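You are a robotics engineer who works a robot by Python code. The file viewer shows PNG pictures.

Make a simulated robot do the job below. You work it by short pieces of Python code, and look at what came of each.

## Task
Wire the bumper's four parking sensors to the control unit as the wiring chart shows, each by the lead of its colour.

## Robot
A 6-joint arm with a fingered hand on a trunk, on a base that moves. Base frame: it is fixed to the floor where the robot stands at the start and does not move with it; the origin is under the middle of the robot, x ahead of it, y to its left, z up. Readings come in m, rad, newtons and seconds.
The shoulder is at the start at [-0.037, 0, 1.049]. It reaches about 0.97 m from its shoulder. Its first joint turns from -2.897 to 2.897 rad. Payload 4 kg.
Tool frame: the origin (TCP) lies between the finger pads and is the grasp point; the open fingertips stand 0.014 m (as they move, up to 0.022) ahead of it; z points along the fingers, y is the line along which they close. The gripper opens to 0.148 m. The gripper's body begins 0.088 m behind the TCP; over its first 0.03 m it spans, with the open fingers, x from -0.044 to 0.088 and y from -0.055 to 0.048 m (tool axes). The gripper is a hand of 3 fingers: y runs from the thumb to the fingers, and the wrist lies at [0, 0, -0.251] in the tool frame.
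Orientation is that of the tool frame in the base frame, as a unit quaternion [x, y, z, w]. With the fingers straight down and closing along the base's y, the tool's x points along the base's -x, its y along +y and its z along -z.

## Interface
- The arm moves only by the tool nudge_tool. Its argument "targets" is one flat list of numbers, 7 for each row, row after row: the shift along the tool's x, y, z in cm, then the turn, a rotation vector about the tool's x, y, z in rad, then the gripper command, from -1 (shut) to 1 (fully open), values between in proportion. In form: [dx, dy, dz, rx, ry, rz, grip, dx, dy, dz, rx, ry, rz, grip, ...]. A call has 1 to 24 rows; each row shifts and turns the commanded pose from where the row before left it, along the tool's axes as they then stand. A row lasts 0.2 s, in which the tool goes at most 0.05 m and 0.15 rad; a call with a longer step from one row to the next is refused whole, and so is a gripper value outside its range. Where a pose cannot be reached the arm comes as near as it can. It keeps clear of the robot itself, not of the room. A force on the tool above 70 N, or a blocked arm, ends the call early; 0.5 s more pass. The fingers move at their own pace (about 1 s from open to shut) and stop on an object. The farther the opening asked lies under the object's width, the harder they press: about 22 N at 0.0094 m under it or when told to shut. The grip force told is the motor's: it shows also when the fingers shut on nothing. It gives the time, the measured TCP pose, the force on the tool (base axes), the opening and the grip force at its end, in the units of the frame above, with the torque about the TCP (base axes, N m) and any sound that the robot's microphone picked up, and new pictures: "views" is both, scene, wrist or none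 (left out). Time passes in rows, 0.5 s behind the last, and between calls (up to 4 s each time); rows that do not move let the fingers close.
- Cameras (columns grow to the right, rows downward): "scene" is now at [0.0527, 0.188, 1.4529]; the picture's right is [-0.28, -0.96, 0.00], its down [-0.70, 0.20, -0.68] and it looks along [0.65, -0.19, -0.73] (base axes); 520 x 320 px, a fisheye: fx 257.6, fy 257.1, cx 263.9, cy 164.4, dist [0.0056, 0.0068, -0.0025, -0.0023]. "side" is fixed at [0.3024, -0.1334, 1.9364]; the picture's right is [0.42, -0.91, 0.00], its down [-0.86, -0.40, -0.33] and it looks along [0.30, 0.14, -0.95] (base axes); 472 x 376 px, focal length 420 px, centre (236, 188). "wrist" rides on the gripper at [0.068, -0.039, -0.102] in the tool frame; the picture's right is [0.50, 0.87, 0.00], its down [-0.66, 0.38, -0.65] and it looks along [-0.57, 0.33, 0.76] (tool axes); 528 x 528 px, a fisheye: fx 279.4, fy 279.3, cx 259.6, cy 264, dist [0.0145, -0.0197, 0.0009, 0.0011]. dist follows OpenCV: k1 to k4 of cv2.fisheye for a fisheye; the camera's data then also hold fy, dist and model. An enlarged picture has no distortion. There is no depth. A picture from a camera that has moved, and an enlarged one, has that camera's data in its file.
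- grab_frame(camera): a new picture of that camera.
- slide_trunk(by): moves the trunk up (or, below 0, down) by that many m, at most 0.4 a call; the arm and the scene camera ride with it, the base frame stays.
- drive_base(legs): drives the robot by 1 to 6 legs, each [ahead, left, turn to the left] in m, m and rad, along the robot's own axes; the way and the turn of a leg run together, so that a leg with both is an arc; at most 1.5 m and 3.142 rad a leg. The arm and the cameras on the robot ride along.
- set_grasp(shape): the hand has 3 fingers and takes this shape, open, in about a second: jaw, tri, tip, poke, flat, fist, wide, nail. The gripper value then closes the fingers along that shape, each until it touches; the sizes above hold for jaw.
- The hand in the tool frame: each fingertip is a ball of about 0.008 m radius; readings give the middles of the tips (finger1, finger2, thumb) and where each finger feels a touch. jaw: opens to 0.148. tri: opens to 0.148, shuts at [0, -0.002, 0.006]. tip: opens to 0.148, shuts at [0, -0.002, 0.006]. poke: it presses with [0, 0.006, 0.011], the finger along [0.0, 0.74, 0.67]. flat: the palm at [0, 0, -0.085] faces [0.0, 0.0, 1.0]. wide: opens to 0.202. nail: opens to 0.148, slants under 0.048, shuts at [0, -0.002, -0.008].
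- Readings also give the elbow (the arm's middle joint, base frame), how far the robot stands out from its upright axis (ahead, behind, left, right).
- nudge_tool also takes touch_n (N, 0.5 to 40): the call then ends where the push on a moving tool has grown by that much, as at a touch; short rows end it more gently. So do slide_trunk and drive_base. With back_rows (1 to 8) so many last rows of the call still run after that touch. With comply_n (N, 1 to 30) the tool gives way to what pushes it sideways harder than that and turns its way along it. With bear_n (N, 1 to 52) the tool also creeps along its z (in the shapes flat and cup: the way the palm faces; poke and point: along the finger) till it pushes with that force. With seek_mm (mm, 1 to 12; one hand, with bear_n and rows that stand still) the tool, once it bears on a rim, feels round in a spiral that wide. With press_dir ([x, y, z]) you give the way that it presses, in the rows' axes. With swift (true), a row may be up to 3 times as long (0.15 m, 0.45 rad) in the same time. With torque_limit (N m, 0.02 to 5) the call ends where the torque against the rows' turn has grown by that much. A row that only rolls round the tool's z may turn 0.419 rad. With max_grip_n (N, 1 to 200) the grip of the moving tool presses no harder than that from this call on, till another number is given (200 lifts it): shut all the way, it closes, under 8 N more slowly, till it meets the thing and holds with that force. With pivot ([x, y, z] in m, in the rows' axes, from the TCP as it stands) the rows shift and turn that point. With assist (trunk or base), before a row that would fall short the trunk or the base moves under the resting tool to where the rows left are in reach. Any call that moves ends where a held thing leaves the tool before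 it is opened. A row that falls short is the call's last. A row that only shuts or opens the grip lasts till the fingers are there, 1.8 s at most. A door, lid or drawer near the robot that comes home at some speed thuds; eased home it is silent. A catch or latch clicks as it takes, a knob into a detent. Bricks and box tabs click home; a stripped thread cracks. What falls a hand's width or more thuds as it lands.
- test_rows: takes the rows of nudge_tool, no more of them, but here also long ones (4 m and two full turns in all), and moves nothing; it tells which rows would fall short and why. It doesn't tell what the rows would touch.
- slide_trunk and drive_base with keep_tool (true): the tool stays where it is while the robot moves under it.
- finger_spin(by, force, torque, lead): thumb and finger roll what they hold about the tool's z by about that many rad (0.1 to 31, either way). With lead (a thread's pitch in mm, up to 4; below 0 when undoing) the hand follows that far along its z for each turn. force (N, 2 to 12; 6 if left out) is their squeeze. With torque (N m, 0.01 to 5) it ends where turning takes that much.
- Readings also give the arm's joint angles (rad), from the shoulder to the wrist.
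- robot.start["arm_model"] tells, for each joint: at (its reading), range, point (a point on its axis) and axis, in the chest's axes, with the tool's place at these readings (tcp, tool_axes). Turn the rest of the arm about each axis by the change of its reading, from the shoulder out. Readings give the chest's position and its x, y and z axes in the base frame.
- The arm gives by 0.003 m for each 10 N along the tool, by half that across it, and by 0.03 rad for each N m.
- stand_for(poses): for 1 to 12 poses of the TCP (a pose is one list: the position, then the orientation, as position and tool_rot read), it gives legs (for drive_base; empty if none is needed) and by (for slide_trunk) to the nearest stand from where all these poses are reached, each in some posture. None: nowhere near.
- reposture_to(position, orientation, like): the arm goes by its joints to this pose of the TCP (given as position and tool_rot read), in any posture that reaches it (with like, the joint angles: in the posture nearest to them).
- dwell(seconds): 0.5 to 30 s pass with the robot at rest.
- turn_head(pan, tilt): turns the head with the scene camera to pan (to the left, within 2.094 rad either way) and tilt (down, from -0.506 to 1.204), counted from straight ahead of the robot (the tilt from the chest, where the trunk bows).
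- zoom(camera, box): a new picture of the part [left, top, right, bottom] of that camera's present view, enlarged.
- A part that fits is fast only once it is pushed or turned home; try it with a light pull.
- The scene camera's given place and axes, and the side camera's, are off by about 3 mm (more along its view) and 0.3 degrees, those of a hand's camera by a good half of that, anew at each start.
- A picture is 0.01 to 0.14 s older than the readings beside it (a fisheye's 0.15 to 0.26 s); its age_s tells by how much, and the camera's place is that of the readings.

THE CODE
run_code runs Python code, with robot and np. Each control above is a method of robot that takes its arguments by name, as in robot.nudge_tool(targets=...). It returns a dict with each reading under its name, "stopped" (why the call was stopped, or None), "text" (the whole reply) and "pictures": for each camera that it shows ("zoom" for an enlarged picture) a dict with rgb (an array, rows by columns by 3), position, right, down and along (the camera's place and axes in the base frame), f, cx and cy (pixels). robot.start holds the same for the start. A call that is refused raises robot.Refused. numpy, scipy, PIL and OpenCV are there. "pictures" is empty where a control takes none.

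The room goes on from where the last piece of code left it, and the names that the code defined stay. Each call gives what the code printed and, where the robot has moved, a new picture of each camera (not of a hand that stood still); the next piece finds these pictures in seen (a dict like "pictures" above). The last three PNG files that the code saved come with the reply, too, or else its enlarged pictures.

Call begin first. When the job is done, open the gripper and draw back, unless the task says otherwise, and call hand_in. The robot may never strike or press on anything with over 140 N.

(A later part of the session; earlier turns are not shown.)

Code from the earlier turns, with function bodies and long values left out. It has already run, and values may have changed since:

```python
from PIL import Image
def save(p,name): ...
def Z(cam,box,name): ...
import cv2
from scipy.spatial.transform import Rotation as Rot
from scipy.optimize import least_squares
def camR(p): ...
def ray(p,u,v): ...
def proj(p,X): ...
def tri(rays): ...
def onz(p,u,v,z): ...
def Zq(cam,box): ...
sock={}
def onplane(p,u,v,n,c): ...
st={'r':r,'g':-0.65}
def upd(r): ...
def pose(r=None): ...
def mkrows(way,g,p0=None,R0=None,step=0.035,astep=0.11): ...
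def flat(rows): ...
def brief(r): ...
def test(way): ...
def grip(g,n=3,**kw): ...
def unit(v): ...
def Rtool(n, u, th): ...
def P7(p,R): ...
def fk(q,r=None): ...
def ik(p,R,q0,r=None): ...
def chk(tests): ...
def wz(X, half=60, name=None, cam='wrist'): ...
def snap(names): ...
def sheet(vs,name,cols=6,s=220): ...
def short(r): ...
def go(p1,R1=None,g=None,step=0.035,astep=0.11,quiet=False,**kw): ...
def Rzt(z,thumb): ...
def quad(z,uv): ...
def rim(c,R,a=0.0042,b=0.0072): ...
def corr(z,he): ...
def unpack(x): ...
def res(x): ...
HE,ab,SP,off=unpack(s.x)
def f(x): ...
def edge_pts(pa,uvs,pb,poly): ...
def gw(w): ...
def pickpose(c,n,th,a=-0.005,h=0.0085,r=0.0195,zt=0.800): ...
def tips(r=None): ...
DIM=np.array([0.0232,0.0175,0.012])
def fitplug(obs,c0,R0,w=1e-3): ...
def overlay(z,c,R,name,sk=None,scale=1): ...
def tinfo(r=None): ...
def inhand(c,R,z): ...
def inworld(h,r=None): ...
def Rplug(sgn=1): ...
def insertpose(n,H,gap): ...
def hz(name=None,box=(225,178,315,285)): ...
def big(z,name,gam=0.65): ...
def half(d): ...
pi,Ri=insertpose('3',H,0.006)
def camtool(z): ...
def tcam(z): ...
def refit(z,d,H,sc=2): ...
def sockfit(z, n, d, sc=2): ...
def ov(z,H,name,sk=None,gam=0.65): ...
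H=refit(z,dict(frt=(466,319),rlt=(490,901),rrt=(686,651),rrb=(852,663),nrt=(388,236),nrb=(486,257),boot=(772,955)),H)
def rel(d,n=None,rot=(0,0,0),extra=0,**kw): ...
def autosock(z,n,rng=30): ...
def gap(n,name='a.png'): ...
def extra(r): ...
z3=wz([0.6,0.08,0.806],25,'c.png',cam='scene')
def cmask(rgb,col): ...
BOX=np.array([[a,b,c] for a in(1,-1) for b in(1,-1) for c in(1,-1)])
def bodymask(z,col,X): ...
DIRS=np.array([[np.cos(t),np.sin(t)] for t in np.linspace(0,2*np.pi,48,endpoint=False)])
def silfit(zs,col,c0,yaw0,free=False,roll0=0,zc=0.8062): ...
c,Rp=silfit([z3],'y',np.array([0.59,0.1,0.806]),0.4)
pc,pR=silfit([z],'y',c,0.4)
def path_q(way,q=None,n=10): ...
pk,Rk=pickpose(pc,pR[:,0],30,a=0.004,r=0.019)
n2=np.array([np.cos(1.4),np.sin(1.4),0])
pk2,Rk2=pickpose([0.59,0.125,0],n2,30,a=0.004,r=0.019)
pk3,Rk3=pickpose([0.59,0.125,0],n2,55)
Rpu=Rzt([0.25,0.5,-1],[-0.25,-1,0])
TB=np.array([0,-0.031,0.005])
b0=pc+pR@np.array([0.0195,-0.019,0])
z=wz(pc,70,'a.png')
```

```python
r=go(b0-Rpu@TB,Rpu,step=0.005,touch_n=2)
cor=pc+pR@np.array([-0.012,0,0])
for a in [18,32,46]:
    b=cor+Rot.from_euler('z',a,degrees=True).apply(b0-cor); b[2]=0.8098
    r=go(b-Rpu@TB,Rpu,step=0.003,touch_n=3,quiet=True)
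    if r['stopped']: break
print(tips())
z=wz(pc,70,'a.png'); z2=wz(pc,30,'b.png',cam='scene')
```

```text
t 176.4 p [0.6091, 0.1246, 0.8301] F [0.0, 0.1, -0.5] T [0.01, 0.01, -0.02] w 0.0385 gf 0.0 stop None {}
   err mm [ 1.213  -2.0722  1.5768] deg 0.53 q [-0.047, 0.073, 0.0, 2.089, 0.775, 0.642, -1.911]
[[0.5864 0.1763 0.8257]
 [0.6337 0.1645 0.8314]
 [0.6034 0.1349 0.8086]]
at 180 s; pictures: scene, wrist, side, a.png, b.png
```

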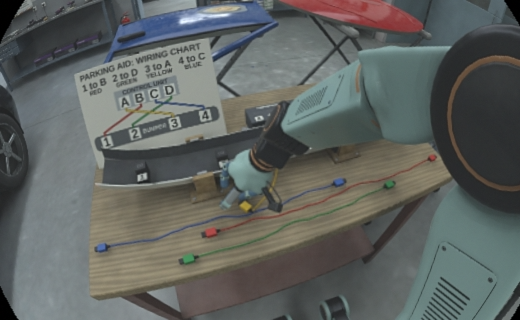

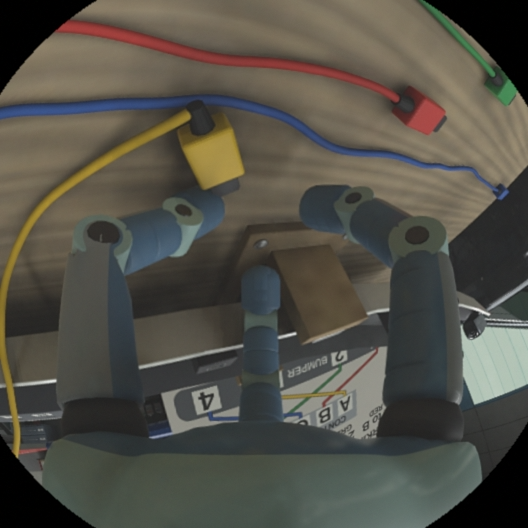

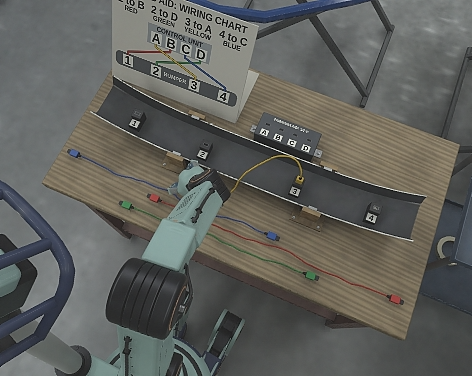

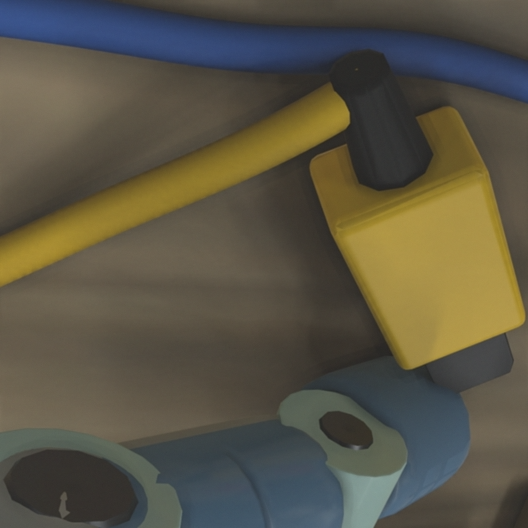

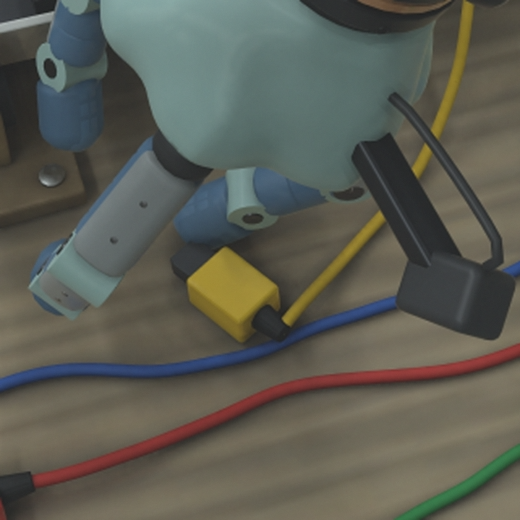

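```python
pc,pR=silfit([z],'y',pc+[-0.005,0.015,0],0.7)
p,R=pose(); b=p+R@TB; print('ball in plug',pR.T@(b-pc))
cor=pc+pR@np.array([-0.02,0,0]); b1=pc+pR@np.array([0.018,-0.014,0])
for a in [8,22,36,48]:
    b=cor+Rot.from_euler('z',a,degrees=True).apply(b1-cor); b[2]=0.8098
    r=go(b-Rpu@TB,Rpu,step=0.003,touch_n=3,quiet=True)
    if r['stopped']: break
print(tips())
z=wz(pc+[-0.01,0.015,0],70,'a.png'); z2=wz(pc,30,'b.png',cam='scene')
```

```text
plug [0.5759 0.1278 0.8007] yaw,roll,pitch [22.5  1.  49.7] rms mm 7.02
ball in plug [ 0.0112 -0.0065  0.0247]
[[0.5698 0.1865 0.8281]
 [0.6171 0.1744 0.8335]
 [0.5864 0.1451 0.8108]]
at 184 s; pictures: scene, wrist, side, a.png, b.png
```

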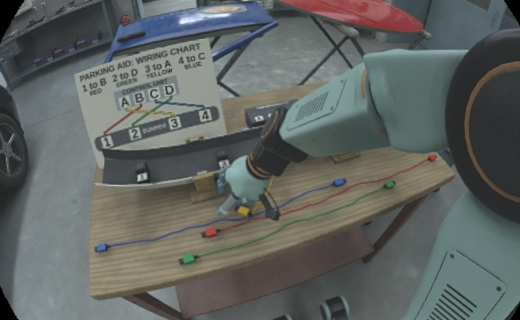

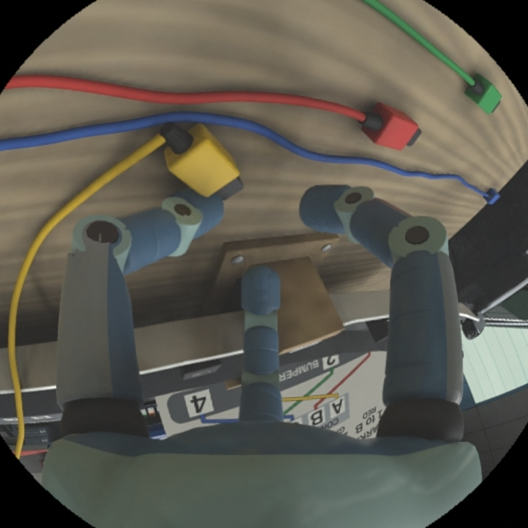

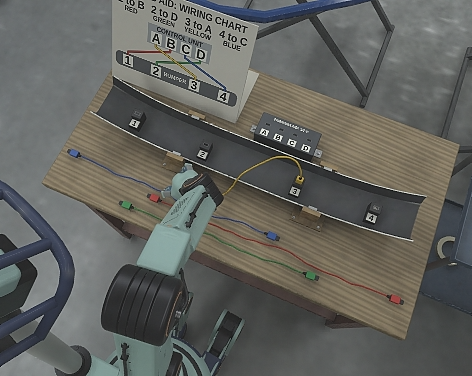

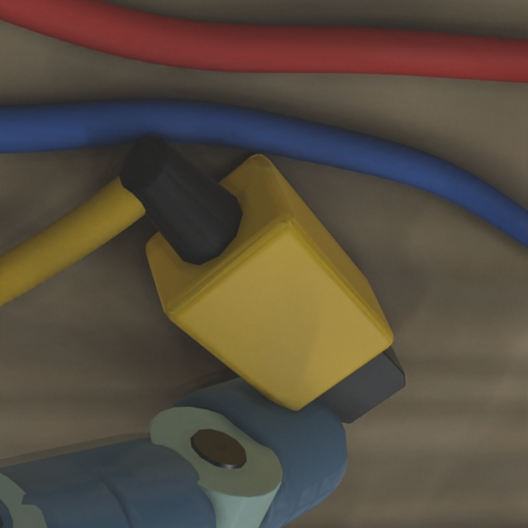

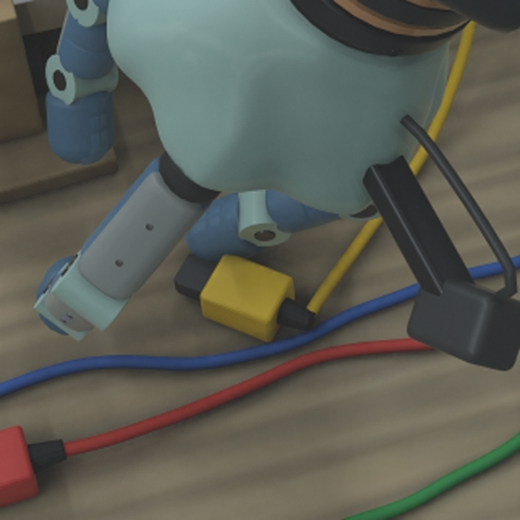

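```python
rel([0.003,-0.003,0.0],n=1); p,R=pose(); go(p+[0,0,0.05],Rpu,step=0.015,quiet=True)
_sil=silfit
def silfit(zs,col,c0,yaw0,free=False,roll0=0,zc=0.8062,tol=0.5):
    D=[]
    for z in zs:
        y,m,pxmm=bodymask(z,col,np.array(c0)); P=np.argwhere(m)[:,::-1]+0.5; D.append((y,(P@DIRS.T).max(0)+0.5,pxmm,P.mean(0)))
    c0=onz(D[0][0],*D[0][3],zc)
    rr=0.0011
    def mk(x): return x[:3],Rot.from_euler('xyz',[x[4],x[5],x[3]]).as_matrix()
    def f(x):
        c,R=mk(x); o=[]
        for y,sup,pxmm,_ in D:
            Q=np.array([proj(y,c+R@(b*(DIM/2-rr))) for b in BOX]); o.append(((Q@DIRS.T).max(0)+rr*1000*pxmm-sup)/pxmm)
        w=0.05 if free else 60
        return np.r_[np.concatenate(o),(x[2]-zc)*1000*(0.05 if free else 5),(x[4]-roll0)*w,x[5]*w]
    s=min((least_squares(f,np.r_[c0,yaw0+dy,roll0,0],x_scale=[1e-3]*3+[0.05]*3) for dy in (0,-0.5,0.5)),key=lambda s:s.cost)
    c,R=mk(s.x); rms=np.sqrt(np.mean(s.fun**2)); print('plug',c,'yaw,roll,pitch',np.degrees(s.x[3:]).round(1),'rms mm',rms.round(2))
    if rms>tol: raise RuntimeError('bad fit')
    return c,R
def topview(z,c,R,name,half=0.06,zz=0.803):
    # the picture laid on the table plane in the plug's frame (nose up), with the two finger places
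    y=corr(z,HE) if z['cam']=='wrist' else z; s=600/(2*half)
    src=np.float32([proj(y,np.r_[(c+R@np.array([a*half,b*half,0]))[:2],zz]) for a,b in [(1,1),(1,-1),(-1,-1),(-1,1)]])
    im=cv2.warpPerspective(np.asarray(z['rgb']),cv2.getPerspectiveTransform(src,np.float32([[0,0],[600,0],[600,600],[0,600]])),(600,600))
    for b in (1,-1): cv2.circle(im,(int(300-b*0.0185*s),int(300+0.005*s)),int(0.0082*s),(255,0,255),1)
    cv2.rectangle(im,(int(300-DIM[1]/2*s),int(300-DIM[0]/2*s)),(int(300+DIM[1]/2*s),int(300+DIM[0]/2*s)),(0,255,255),1)
    Image.fromarray(im).save(name)
z=wz([0.565,0.14,0.806],80)
pc,pR=silfit([z],'y',[0.565,0.14,0.806],1.0); overlay(z,pc,pR,'a.png'); topview(z,pc,pR,'b.png')
```

```text
plug [0.5637 0.1396 0.8062] yaw,roll,pitch [49.6  0.2  0.3] rms mm 0.45
at 186 s; pictures: scene, wrist, side, a.png, b.png
```

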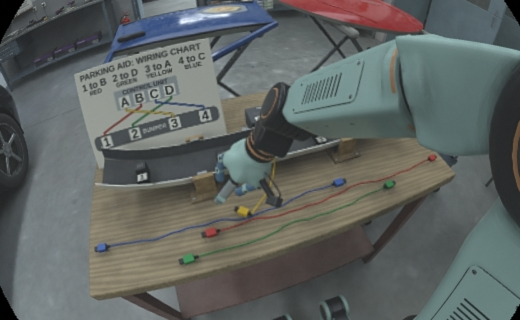

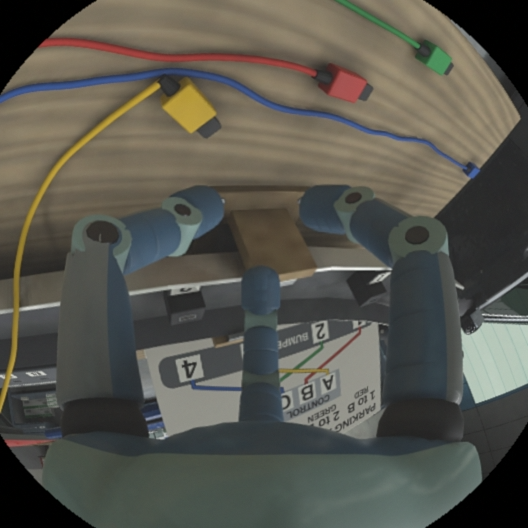

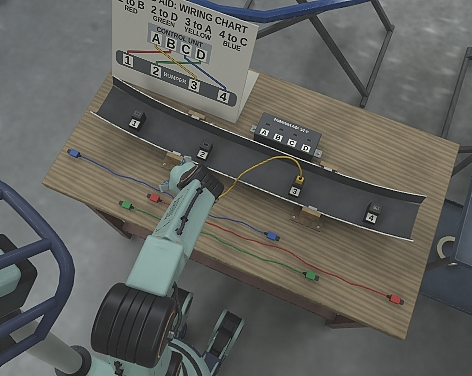

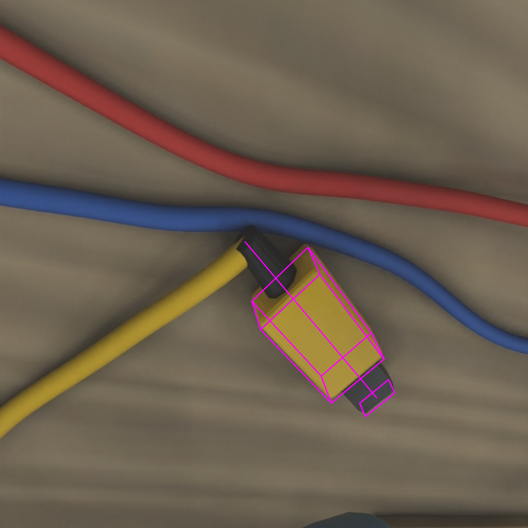

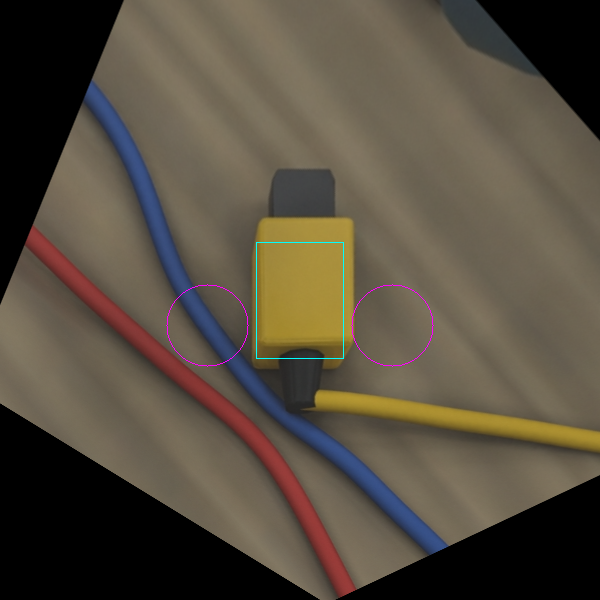

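```python
pk,Rk=pickpose(pc,pR[:,0],40,a=0.007,r=0.019)
n2=np.array([np.cos(1.3),np.sin(1.3),0]); c2=np.array([0.583,0.165,0.806])
pk2,Rk2=pickpose(c2,n2,40,a=0.007,r=0.019)
pk3,Rk3=pickpose(c2,n2,55)
Rm=Rzt([0.1,0.1,-1],[-1,0,0]); Rm2=Rzt([0.1,0.3,-1],[0,1,0])
path_q([([0.56,0.12,0.95],Rm),([0.56,0.12,0.95],Rm2),(pk+[0,0,0.04],Rk),(pk,Rk),(pk2,Rk2),(pk3,Rk3),([0.62,0.1,0.97],Rtool([0,1,-1],[-1,1,1],55)),([0.8,0.0,0.95],Ri)])
```

```text
[-0.29 -0.14  0.    1.88  0.01  1.05  0.28] 0.0 min|q5| 0.67
[-0.15 -0.15  0.    1.93  0.28  1.02  1.56] 0.0 min|q5| 1.02
[-0.08 -0.12  0.    2.36  1.27  0.48  1.24] 0.0 min|q5| 0.48
[-0.08 -0.03  0.    2.4   1.53  0.46  0.94] 0.0 min|q5| 0.46
[-0.05  0.12  0.    2.16  1.11  0.74  0.99] 0.0 min|q5| 0.49
[0.1  0.2  0.   2.23 1.4  0.98 0.59] 0.0 min|q5| 0.76
[-0.11 -0.16  0.    1.91  0.26  0.82  1.05] 0.0 min|q5| 0.81
[ 0.    0.22  0.    1.46  0.01  0.73 -0.02] 0.0 min|q5| 0.73
at 186 s; pictures: none, as the robot has not moved
```

```python
go([0.55,0.13,0.95],Rpu,quiet=True)
go([0.55,0.13,0.96],Rm,quiet=True); go([0.56,0.13,0.95],Rm2,quiet=True)
go(pk+[0,0,0.05],Rk,g=0.0)
z=wz(pc,60)
pc,pR=silfit([z],'y',pc,0.87); overlay(z,pc,pR,'a.png'); topview(z,pc,pR,'b.png')
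```

```text
t 195.6 p [0.5686, 0.148, 0.8695] F [-0.2, 0.6, -0.4] T [-0.01, -0.02, 0.0] w 0.0741 gf 0.0 stop None {}
   err mm [-1.8088  0.473   0.2973] deg 0.29 q [-0.091, -0.148, 0.0, 2.349, 1.203, 0.487, 1.321]
plug [0.5639 0.1395 0.8062] yaw,roll,pitch [49.7 -0.   0.1] rms mm 0.14
at 196 s; pictures: scene, wrist, side, a.png, b.png
```

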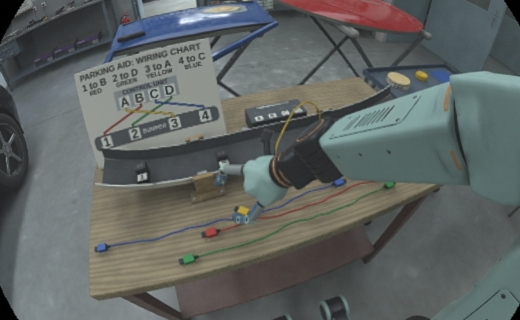

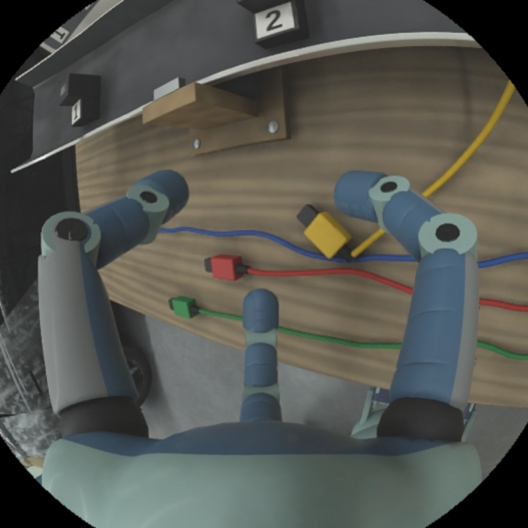

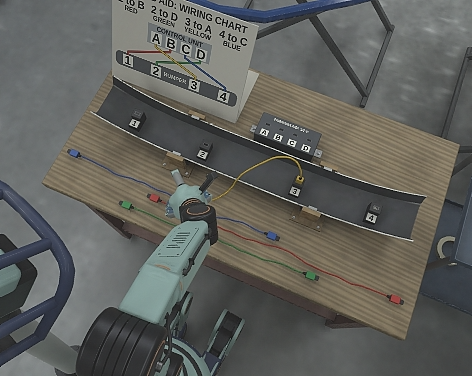

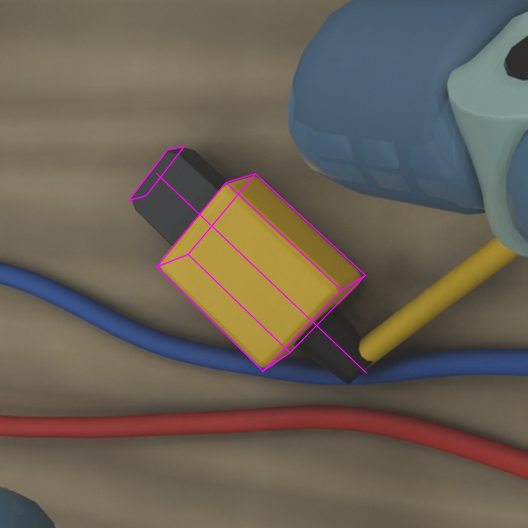

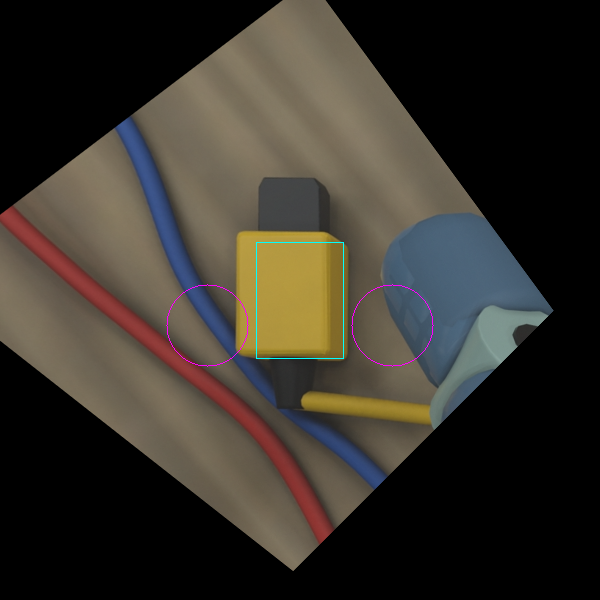

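```python
def descend(pc,pR,th,a,w=0.0235):
    pk,Rk=pickpose(pc,pR[:,0],th,a=a,r=0.0185,h=0.0085)
    grip(gw(w),n=2)
    r=go(pk+[0,0,0.02],Rk,step=0.01,touch_n=3,quiet=True)
    if r['stopped']: raise RuntimeError('touch')
    r=go(pk+[0,0,0.009],Rk,step=0.004,touch_n=3,quiet=True)
    if r['stopped']: raise RuntimeError('touch')
    r=go(pk+[0,0,-0.005],Rk,step=0.0015,touch_n=3,quiet=True)
    print(((tips()-pc)@pR*1000).round(1)); return pk,Rk
pk,Rk=descend(pc,pR,40,0.006)
z=wz(pc,60,'a.png')
```

```text
t 201.9 p [0.5705, 0.1477, 0.8205] F [1.7, -0.1, 1.6] T [0.0, 0.03, 0.01] w 0.0232 gf 0.1 stop stopped in row 8: the force on the tool changed by as much as was asked; the commanded pose now lies on the row's line, as far along as the tool got {'touch': [[0.0137, 0.013, 0.0141], None, None]}
   err mm [0.5912 1.1562 6.4579] deg 0.21 q [-0.086, -0.031, 0.0, 2.398, 1.532, 0.452, 0.949]
[[  7.4 -17.3   3.2]
 [  7.6  17.    3.2]
 [ 30.    1.3  22.9]]
at 202 s; pictures: scene, wrist, side, a.png
```

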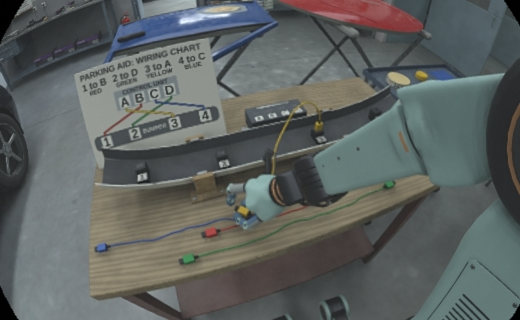

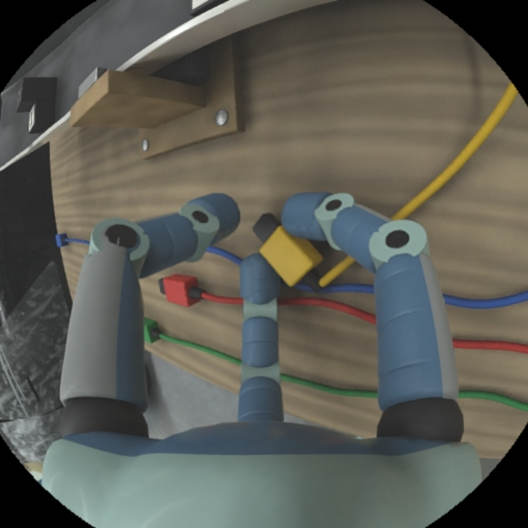

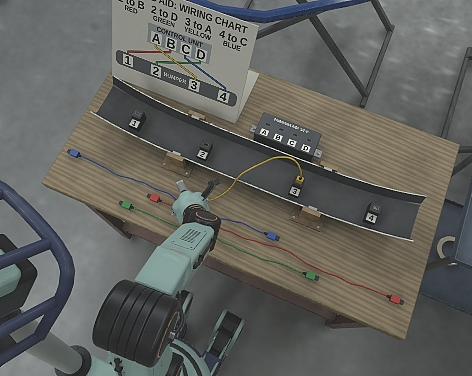

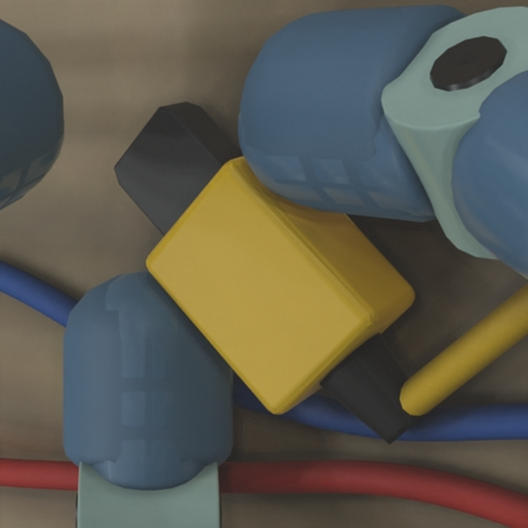

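```python
rel(-pR[:,0]*0.002+[0,0,0.0005],n=1)
r=grip(gw(0.012),n=3,max_grip_n=7); brief(r); print(((tips()-pc)@pR*1000).round(1))
p,R=pose(); Hh=(R.T@(pc-p),R.T@pR)
r=rel([0,0,0.004],n=2,extra=1); brief(r)
Rp2=Rot.from_euler('z',78,degrees=True).as_matrix(); R2=Rp2@Hh[1].T; p2=np.array([0.585,0.160,0.8062])-R2@Hh[0]
r=go(p2+[0,0,0.005],R2,step=0.005,astep=0.06,touch_n=4)
z=wz(p2,70,'a.png')
```

```text
t 203.7 p [0.5684, 0.146, 0.8209] F [0.2, -0.7, 0.7] T [0.01, 0.01, 0.01] w 0.0157 gf 7.3 stop None {'touch': [[0.0078, 0.0036, 0.0052], [-0.0101, 0.0058, 0.0048], None]}
[[  8.2 -13.1   8. ]
 [  6.2  17.    7.1]
 [ 16.4   0.9  18.1]]
t 204.4 p [0.5706, 0.1457, 0.8242] F [0.5, -0.9, -0.1] T [0.0, -0.02, 0.01] w 0.0157 gf 7.0 stop None {'touch': [[0.0083, 0.0046, 0.0053], [-0.0099, 0.0054, 0.0045], None]}
t 206.6 p [0.5839, 0.1689, 0.8244] F [0.3, 0.0, 0.3] T [0.01, -0.01, 0.03] w 0.0157 gf 7.6 stop None {'touch': [[0.0079, 0.0036, 0.0055], [-0.0105, 0.0055, 0.0048], None]}
   err mm [-1.9468  1.0957 -1.4991] deg 0.37 q [-0.028, 0.124, 0.0, 2.129, 1.054, 0.801, 0.981]
at 207 s; pictures: scene, wrist, side, a.png
```

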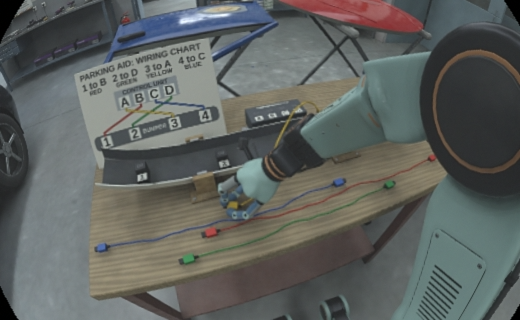

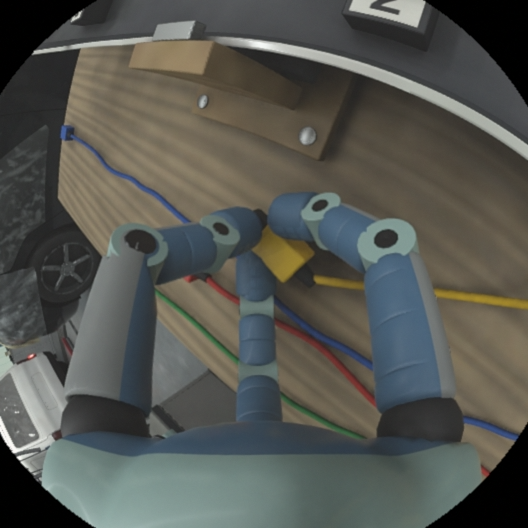

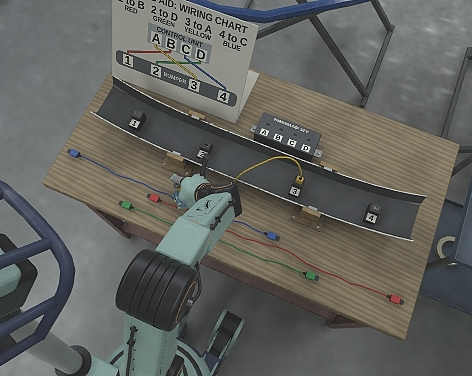

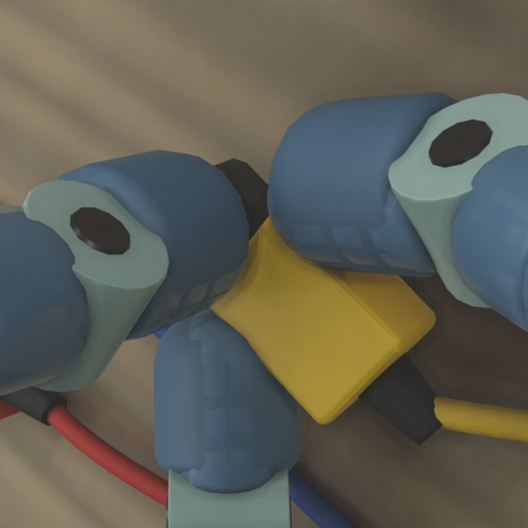

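```python
r=rel([0,0,-0.008],n=8,touch_n=2); brief(r)
grip(gw(0.03),n=2); p,R=pose(); go(p+[0,0,0.03],R,step=0.01,quiet=True)
pc=np.array([0.585,0.160,0.8062]); pR=Rp2
pk,Rk=pickpose(pc,pR[:,0],55)
go(pk+[0,0,0.045],Rk,g=-0.2)
z=wz(pc,65)
pc,pR=silfit([z],'y',pc,1.36); overlay(z,pc,pR,'a.png'); topview(z,pc,pR,'b.png')
```

```text
t 208.5 p [0.585, 0.1697, 0.8185] F [0.2, 0.6, 0.5] T [0.01, 0.03, 0.01] w 0.0157 gf 6.6 stop None {'touch': [[0.0078, 0.0037, 0.0051], [-0.0101, 0.0063, 0.0051], None]}
t 212.0 p [0.5851, 0.1561, 0.8666] F [-0.7, -0.5, 0.5] T [0.02, -0.02, 0.03] w 0.0585 gf 0.2 stop None {}
   err mm [0.9987 0.3281 1.6718] deg 0.3 q [0.12, 0.127, 0.0, 2.157, 1.265, 1.061, 0.744]
plug [0.581  0.1625 0.8063] yaw,roll,pitch [59.4  0.  -0.1] rms mm 0.36
at 212 s; pictures: scene, wrist, side, a.png, b.png
```

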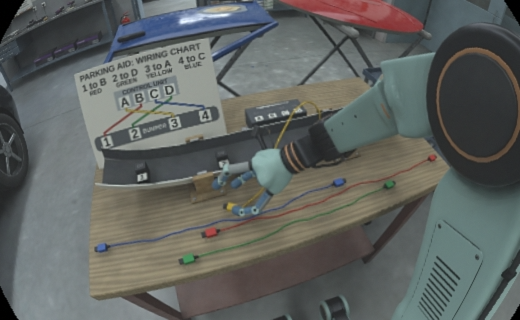

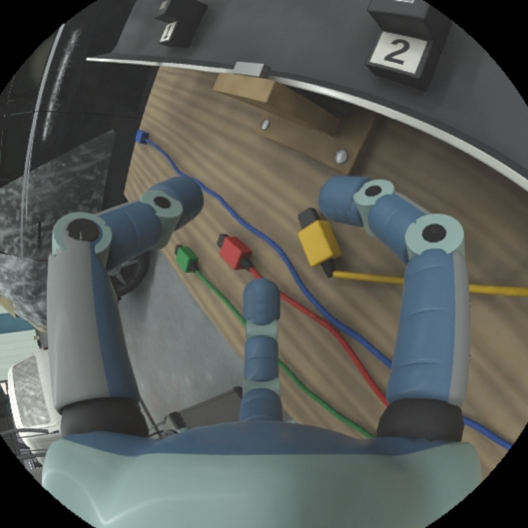

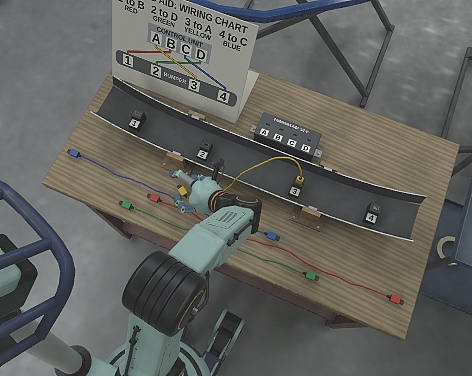

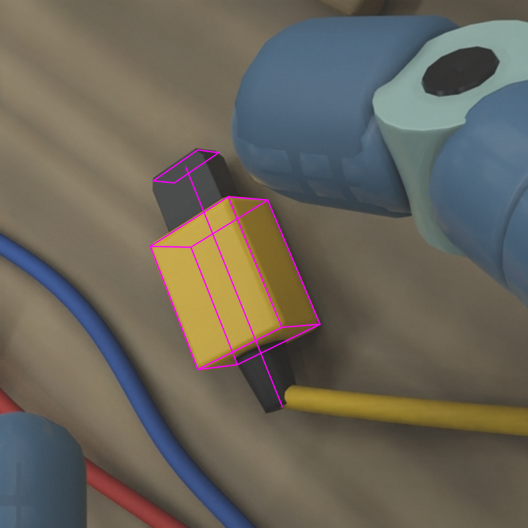

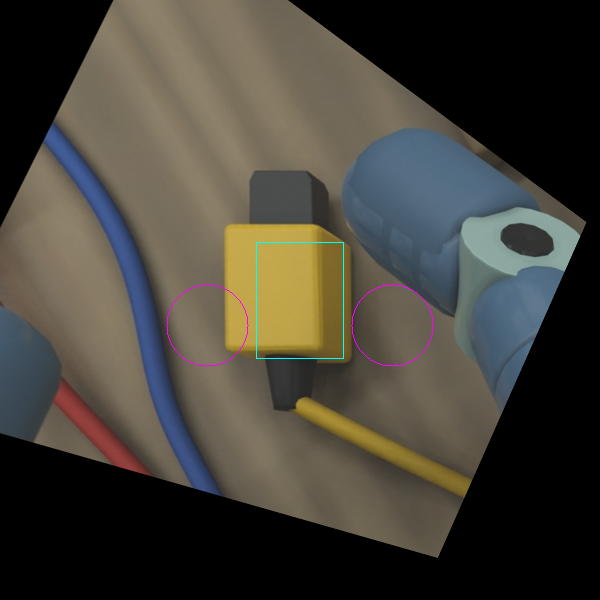

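```python
pk,Rk=descend(pc,pR,55,-0.0055,w=0.0225)
z=wz(pc,60,'a.png')
```

```text
t 218.8 p [0.5783, 0.158, 0.8208] F [0.2, 0.3, 1.9] T [-0.01, 0.03, -0.02] w 0.0236 gf 0.1 stop stopped in row 10: the force on the tool changed by as much as was asked; the commanded pose now lies on the row's line, as far along as the tool got {}
   err mm [-0.0857 -0.1503  6.2814] deg 0.3 q [0.059, 0.113, 0.0, 2.407, 1.747, 0.843, 0.485]
[[ -6.7 -17.    2.9]
 [ -6.   16.5   3.7]
 [ 10.4   0.4  25.5]]
at 219 s; pictures: scene, wrist, side, a.png
```

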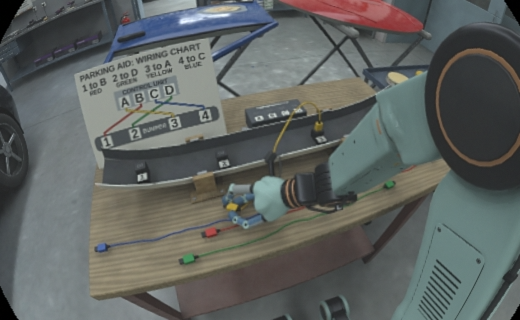

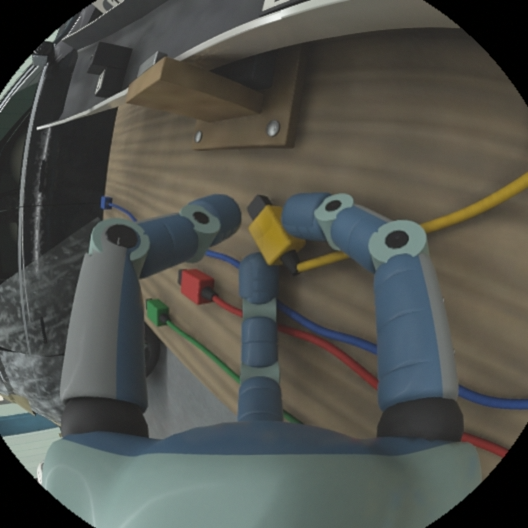

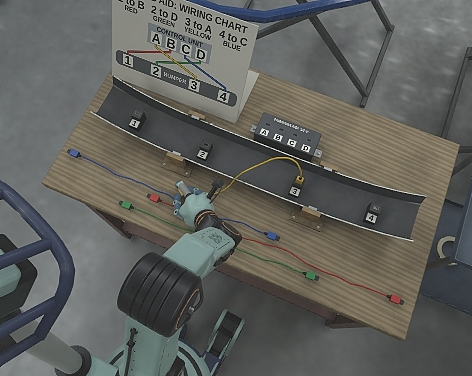

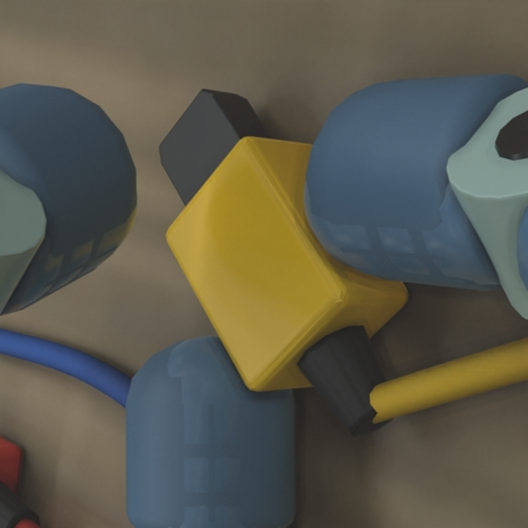

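```python
def shut(dz=0.0008,f=12):
    p,R=pose(); d=R.T@np.array([0,0,-dz])*100
    r=upd(robot.nudge_tool(targets=list(d)+[0,0,0,-1]+list(d)+[0,0,0,-1]+[0,0,0,0,0,0,-1]*3,max_grip_n=f)); st['g']=-1
    brief(r); print(((tips()-pc)@pR*1000).round(1))
r=rel([0,0,-0.001],n=1,extra=2); brief(r)
shut()
r=rel([0,0,0.015],n=5,extra=1); brief(r)
H0=H
z=hz(); ov(z,H0,'a.png')
```

```text
t 219.8 p [0.578, 0.1583, 0.8205] F [-0.4, 0.6, 4.1] T [0.0, 0.12, 0.01] w 0.0232 gf 0.0 stop None {'touch': [[0.0158, 0.014, 0.0086], None, None]}
t 222.2 p [0.5771, 0.1572, 0.8184] F [-0.1, 0.5, 2.9] T [0.05, 0.0, -0.04] w 0.008 gf 12.4 stop None {'touch': [[0.0098, 0.0066, 0.0042], [-0.0072, 0.0067, 0.004], [-0.0002, 0.002, 0.007]]}
[[ -7.3 -14.4   3.3]
 [ -6.2  14.9   4.1]
 [ -1.5   0.9  12.2]]
t 223.6 p [0.5772, 0.1588, 0.8322] F [1.2, 0.0, -0.1] T [0.02, 0.02, 0.02] w 0.0081 gf 12.2 stop None {'touch': [[0.0098, 0.0074, 0.0055], [-0.0077, 0.0066, 0.004], [0.0006, 0.0032, 0.0067]]}
at 224 s; pictures: scene, wrist, side, a.png
```

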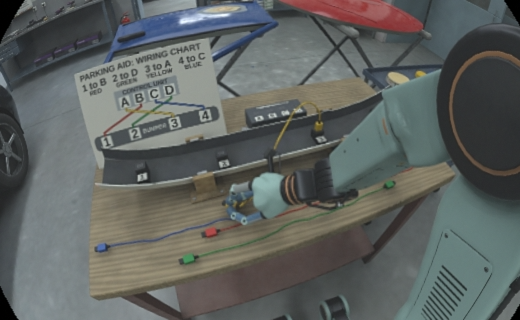

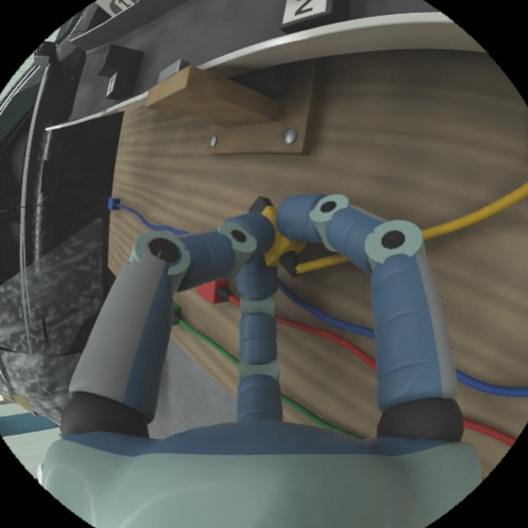

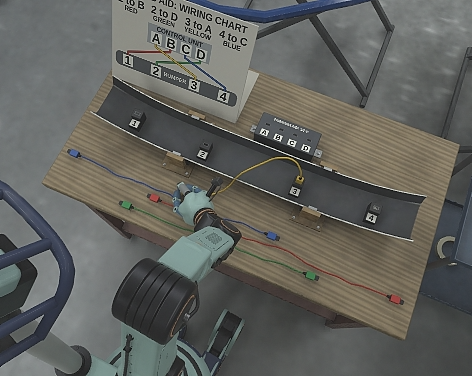

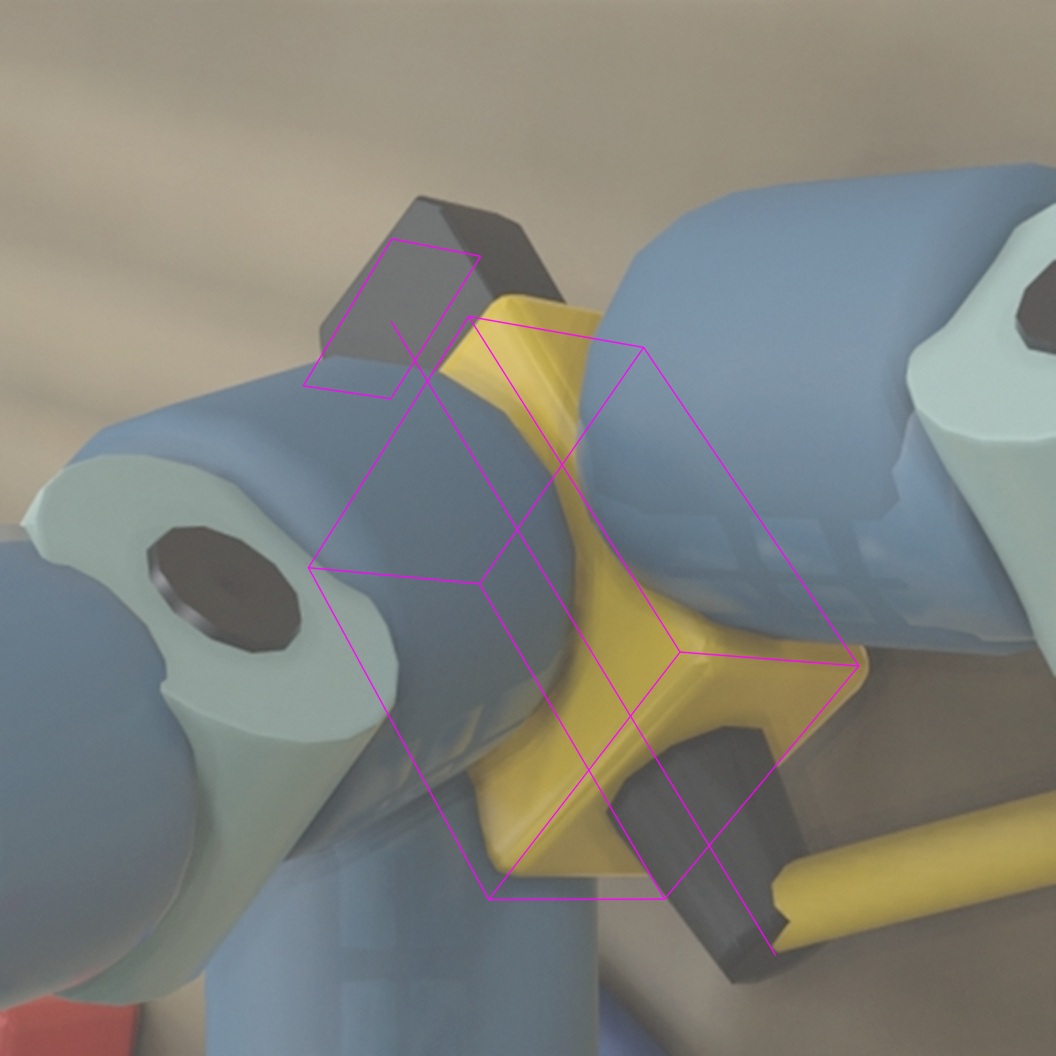

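```python
H=refit(z,dict(frt=(503,291),rlt=(500,879),rrt=(708,632),rrb=(874,648),nrt=(418,195),nrb=(518,221),nlt=(318,329),boot=(772,950)),H0)
pi,Ri=insertpose('A',H,0.035); print(pi)
p,R=pose()
go(p+[0.01,-0.02,0.08],R,step=0.02,quiet=True)
Rmid=R@Rot.from_rotvec(Rot.from_matrix(R.T@Ri).as_rotvec()*0.5).as_matrix()
path_q([([0.64,0.08,0.97],Rmid),([0.74,0.03,0.97],Ri),(pi,Ri)])
go([0.64,0.08,0.97],Rmid,step=0.02,astep=0.09,quiet=True)
go([0.74,0.03,0.97],Ri,step=0.02,astep=0.09); tinfo()
z2=wz([0.75,-0.03,0.92],70,'a.png',cam='scene'); z3=wz([0.75,-0.03,0.92],70,'b.png',cam='side')
```

```text
res [-0.2 -2.6 -2.5 -4.8 -1.6  4.5 -0.3  5.   2.4  0.9 -4.9 -2.   2.6  4.   3.7 -4.   3.2  0.2  0.5] 
H [0.0006 0.0081 0.0125] tip [ 0.0022 -0.0029  0.0323] drot [ 1.9257 -0.9777 -3.6822] theta 60.5615446143065
touch in plug [array([-5.1, -9.5,  4.1]), array([-7.3,  7.9,  5.4]), array([-2.7, -0.1,  7.1])]
[0.8394 0.0208 0.9189]
[ 0.04 -0.05  0.    1.78  0.49  1.    0.7 ] 0.0 min|q5| 0.89
[-0.1   0.05  0.    1.66 -0.17  0.7   0.13] 0.0 min|q5| 0.7
[-0.06  0.35  0.    1.34 -0.13  0.71  0.07] 0.0 min|q5| 0.7
t 231.5 p [0.7414, 0.03, 0.9708] F [0.5, -0.4, -0.2] T [0.0, -0.05, 0.0] w 0.0079 gf 12.3 stop None {'touch': [[0.0104, 0.0073, 0.0046], [-0.0082, 0.0067, 0.0051], [0.0002, 0.004, 0.0052]]}
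   err mm [1.4 0.  0.8] deg 0.59 q [-0.11, 0.056, 0.0, 1.658, -0.195, 0.705, 0.169]
w 0.0079 gf 12.3 tips [[0.0153, 0.0069, 0.0051], [-0.0143, 0.0064, 0.0049], [0.0001, -0.0009, 0.0039]] touch [[0.0104, 0.0073, 0.0046], [-0.0082, 0.0067, 0.0051], [0.0002, 0.004, 0.0052]]
at 231 s; pictures: scene, wrist, side, a.png, b.png
```

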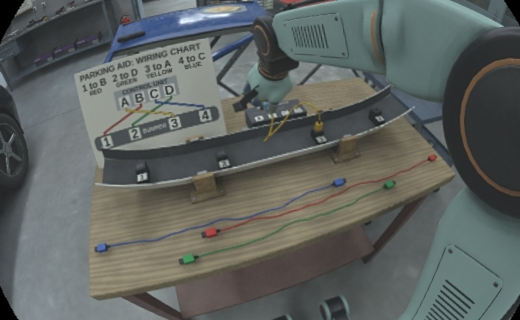

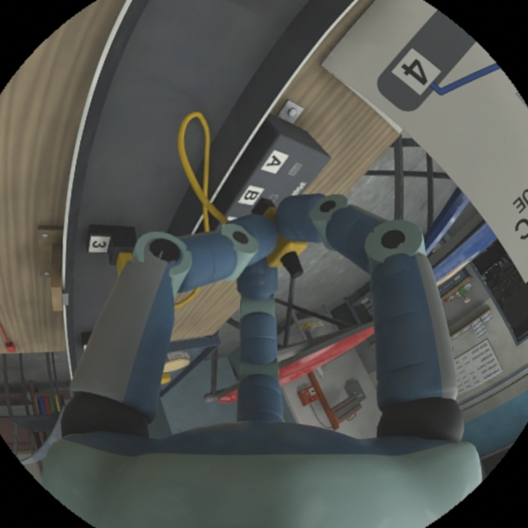

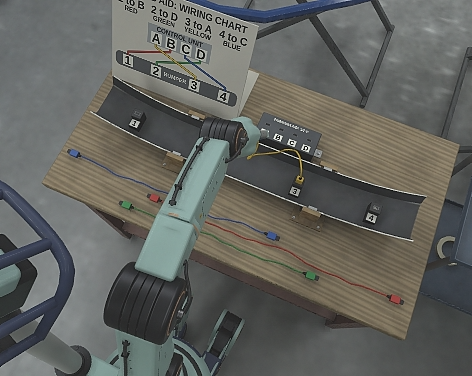

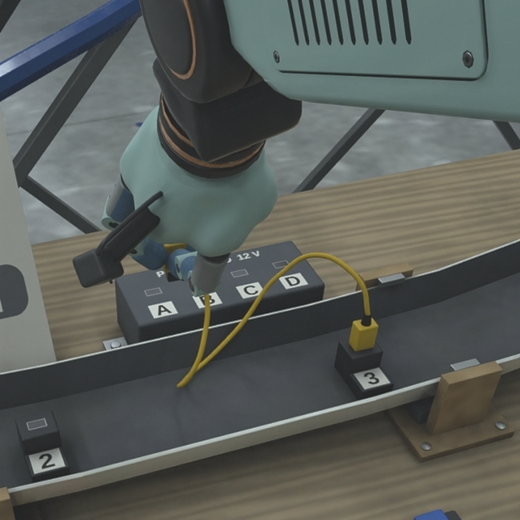

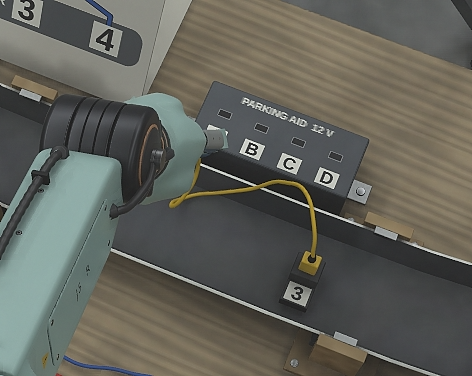

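```python
go(pi+[0,0,0.02],Ri,step=0.02,quiet=True)
pi,Ri=insertpose('A',H,0.015)
go(pi,Ri,step=0.008,touch_n=3); tinfo()
z=hz(); ov(z,H,'a.png','A'); z2=wz(sock['A']+[-0.02,0,0.02],40,'b.png',cam='scene')
```

```text
t 235.1 p [0.8405, 0.0211, 0.8985] F [0.6, 0.0, -0.4] T [0.0, 0.02, 0.0] w 0.0079 gf 12.1 stop None {'touch': [[0.0087, 0.007, 0.0043], [-0.0084, 0.0059, 0.0054], [0.0007, 0.0038, 0.006]]}
   err mm [ 1.0841  0.2608 -0.4316] deg 0.42 q [-0.061, 0.367, 0.0, 1.377, -0.129, 0.667, 0.086]
w 0.0079 gf 12.1 tips [[0.0153, 0.0069, 0.0051], [-0.0143, 0.0064, 0.0049], [0.0001, -0.0009, 0.0039]] touch [[0.0087, 0.007, 0.0043], [-0.0084, 0.0059, 0.0054], [0.0007, 0.0038, 0.006]]
at 235 s; pictures: scene, wrist, side, a.png, b.png
```

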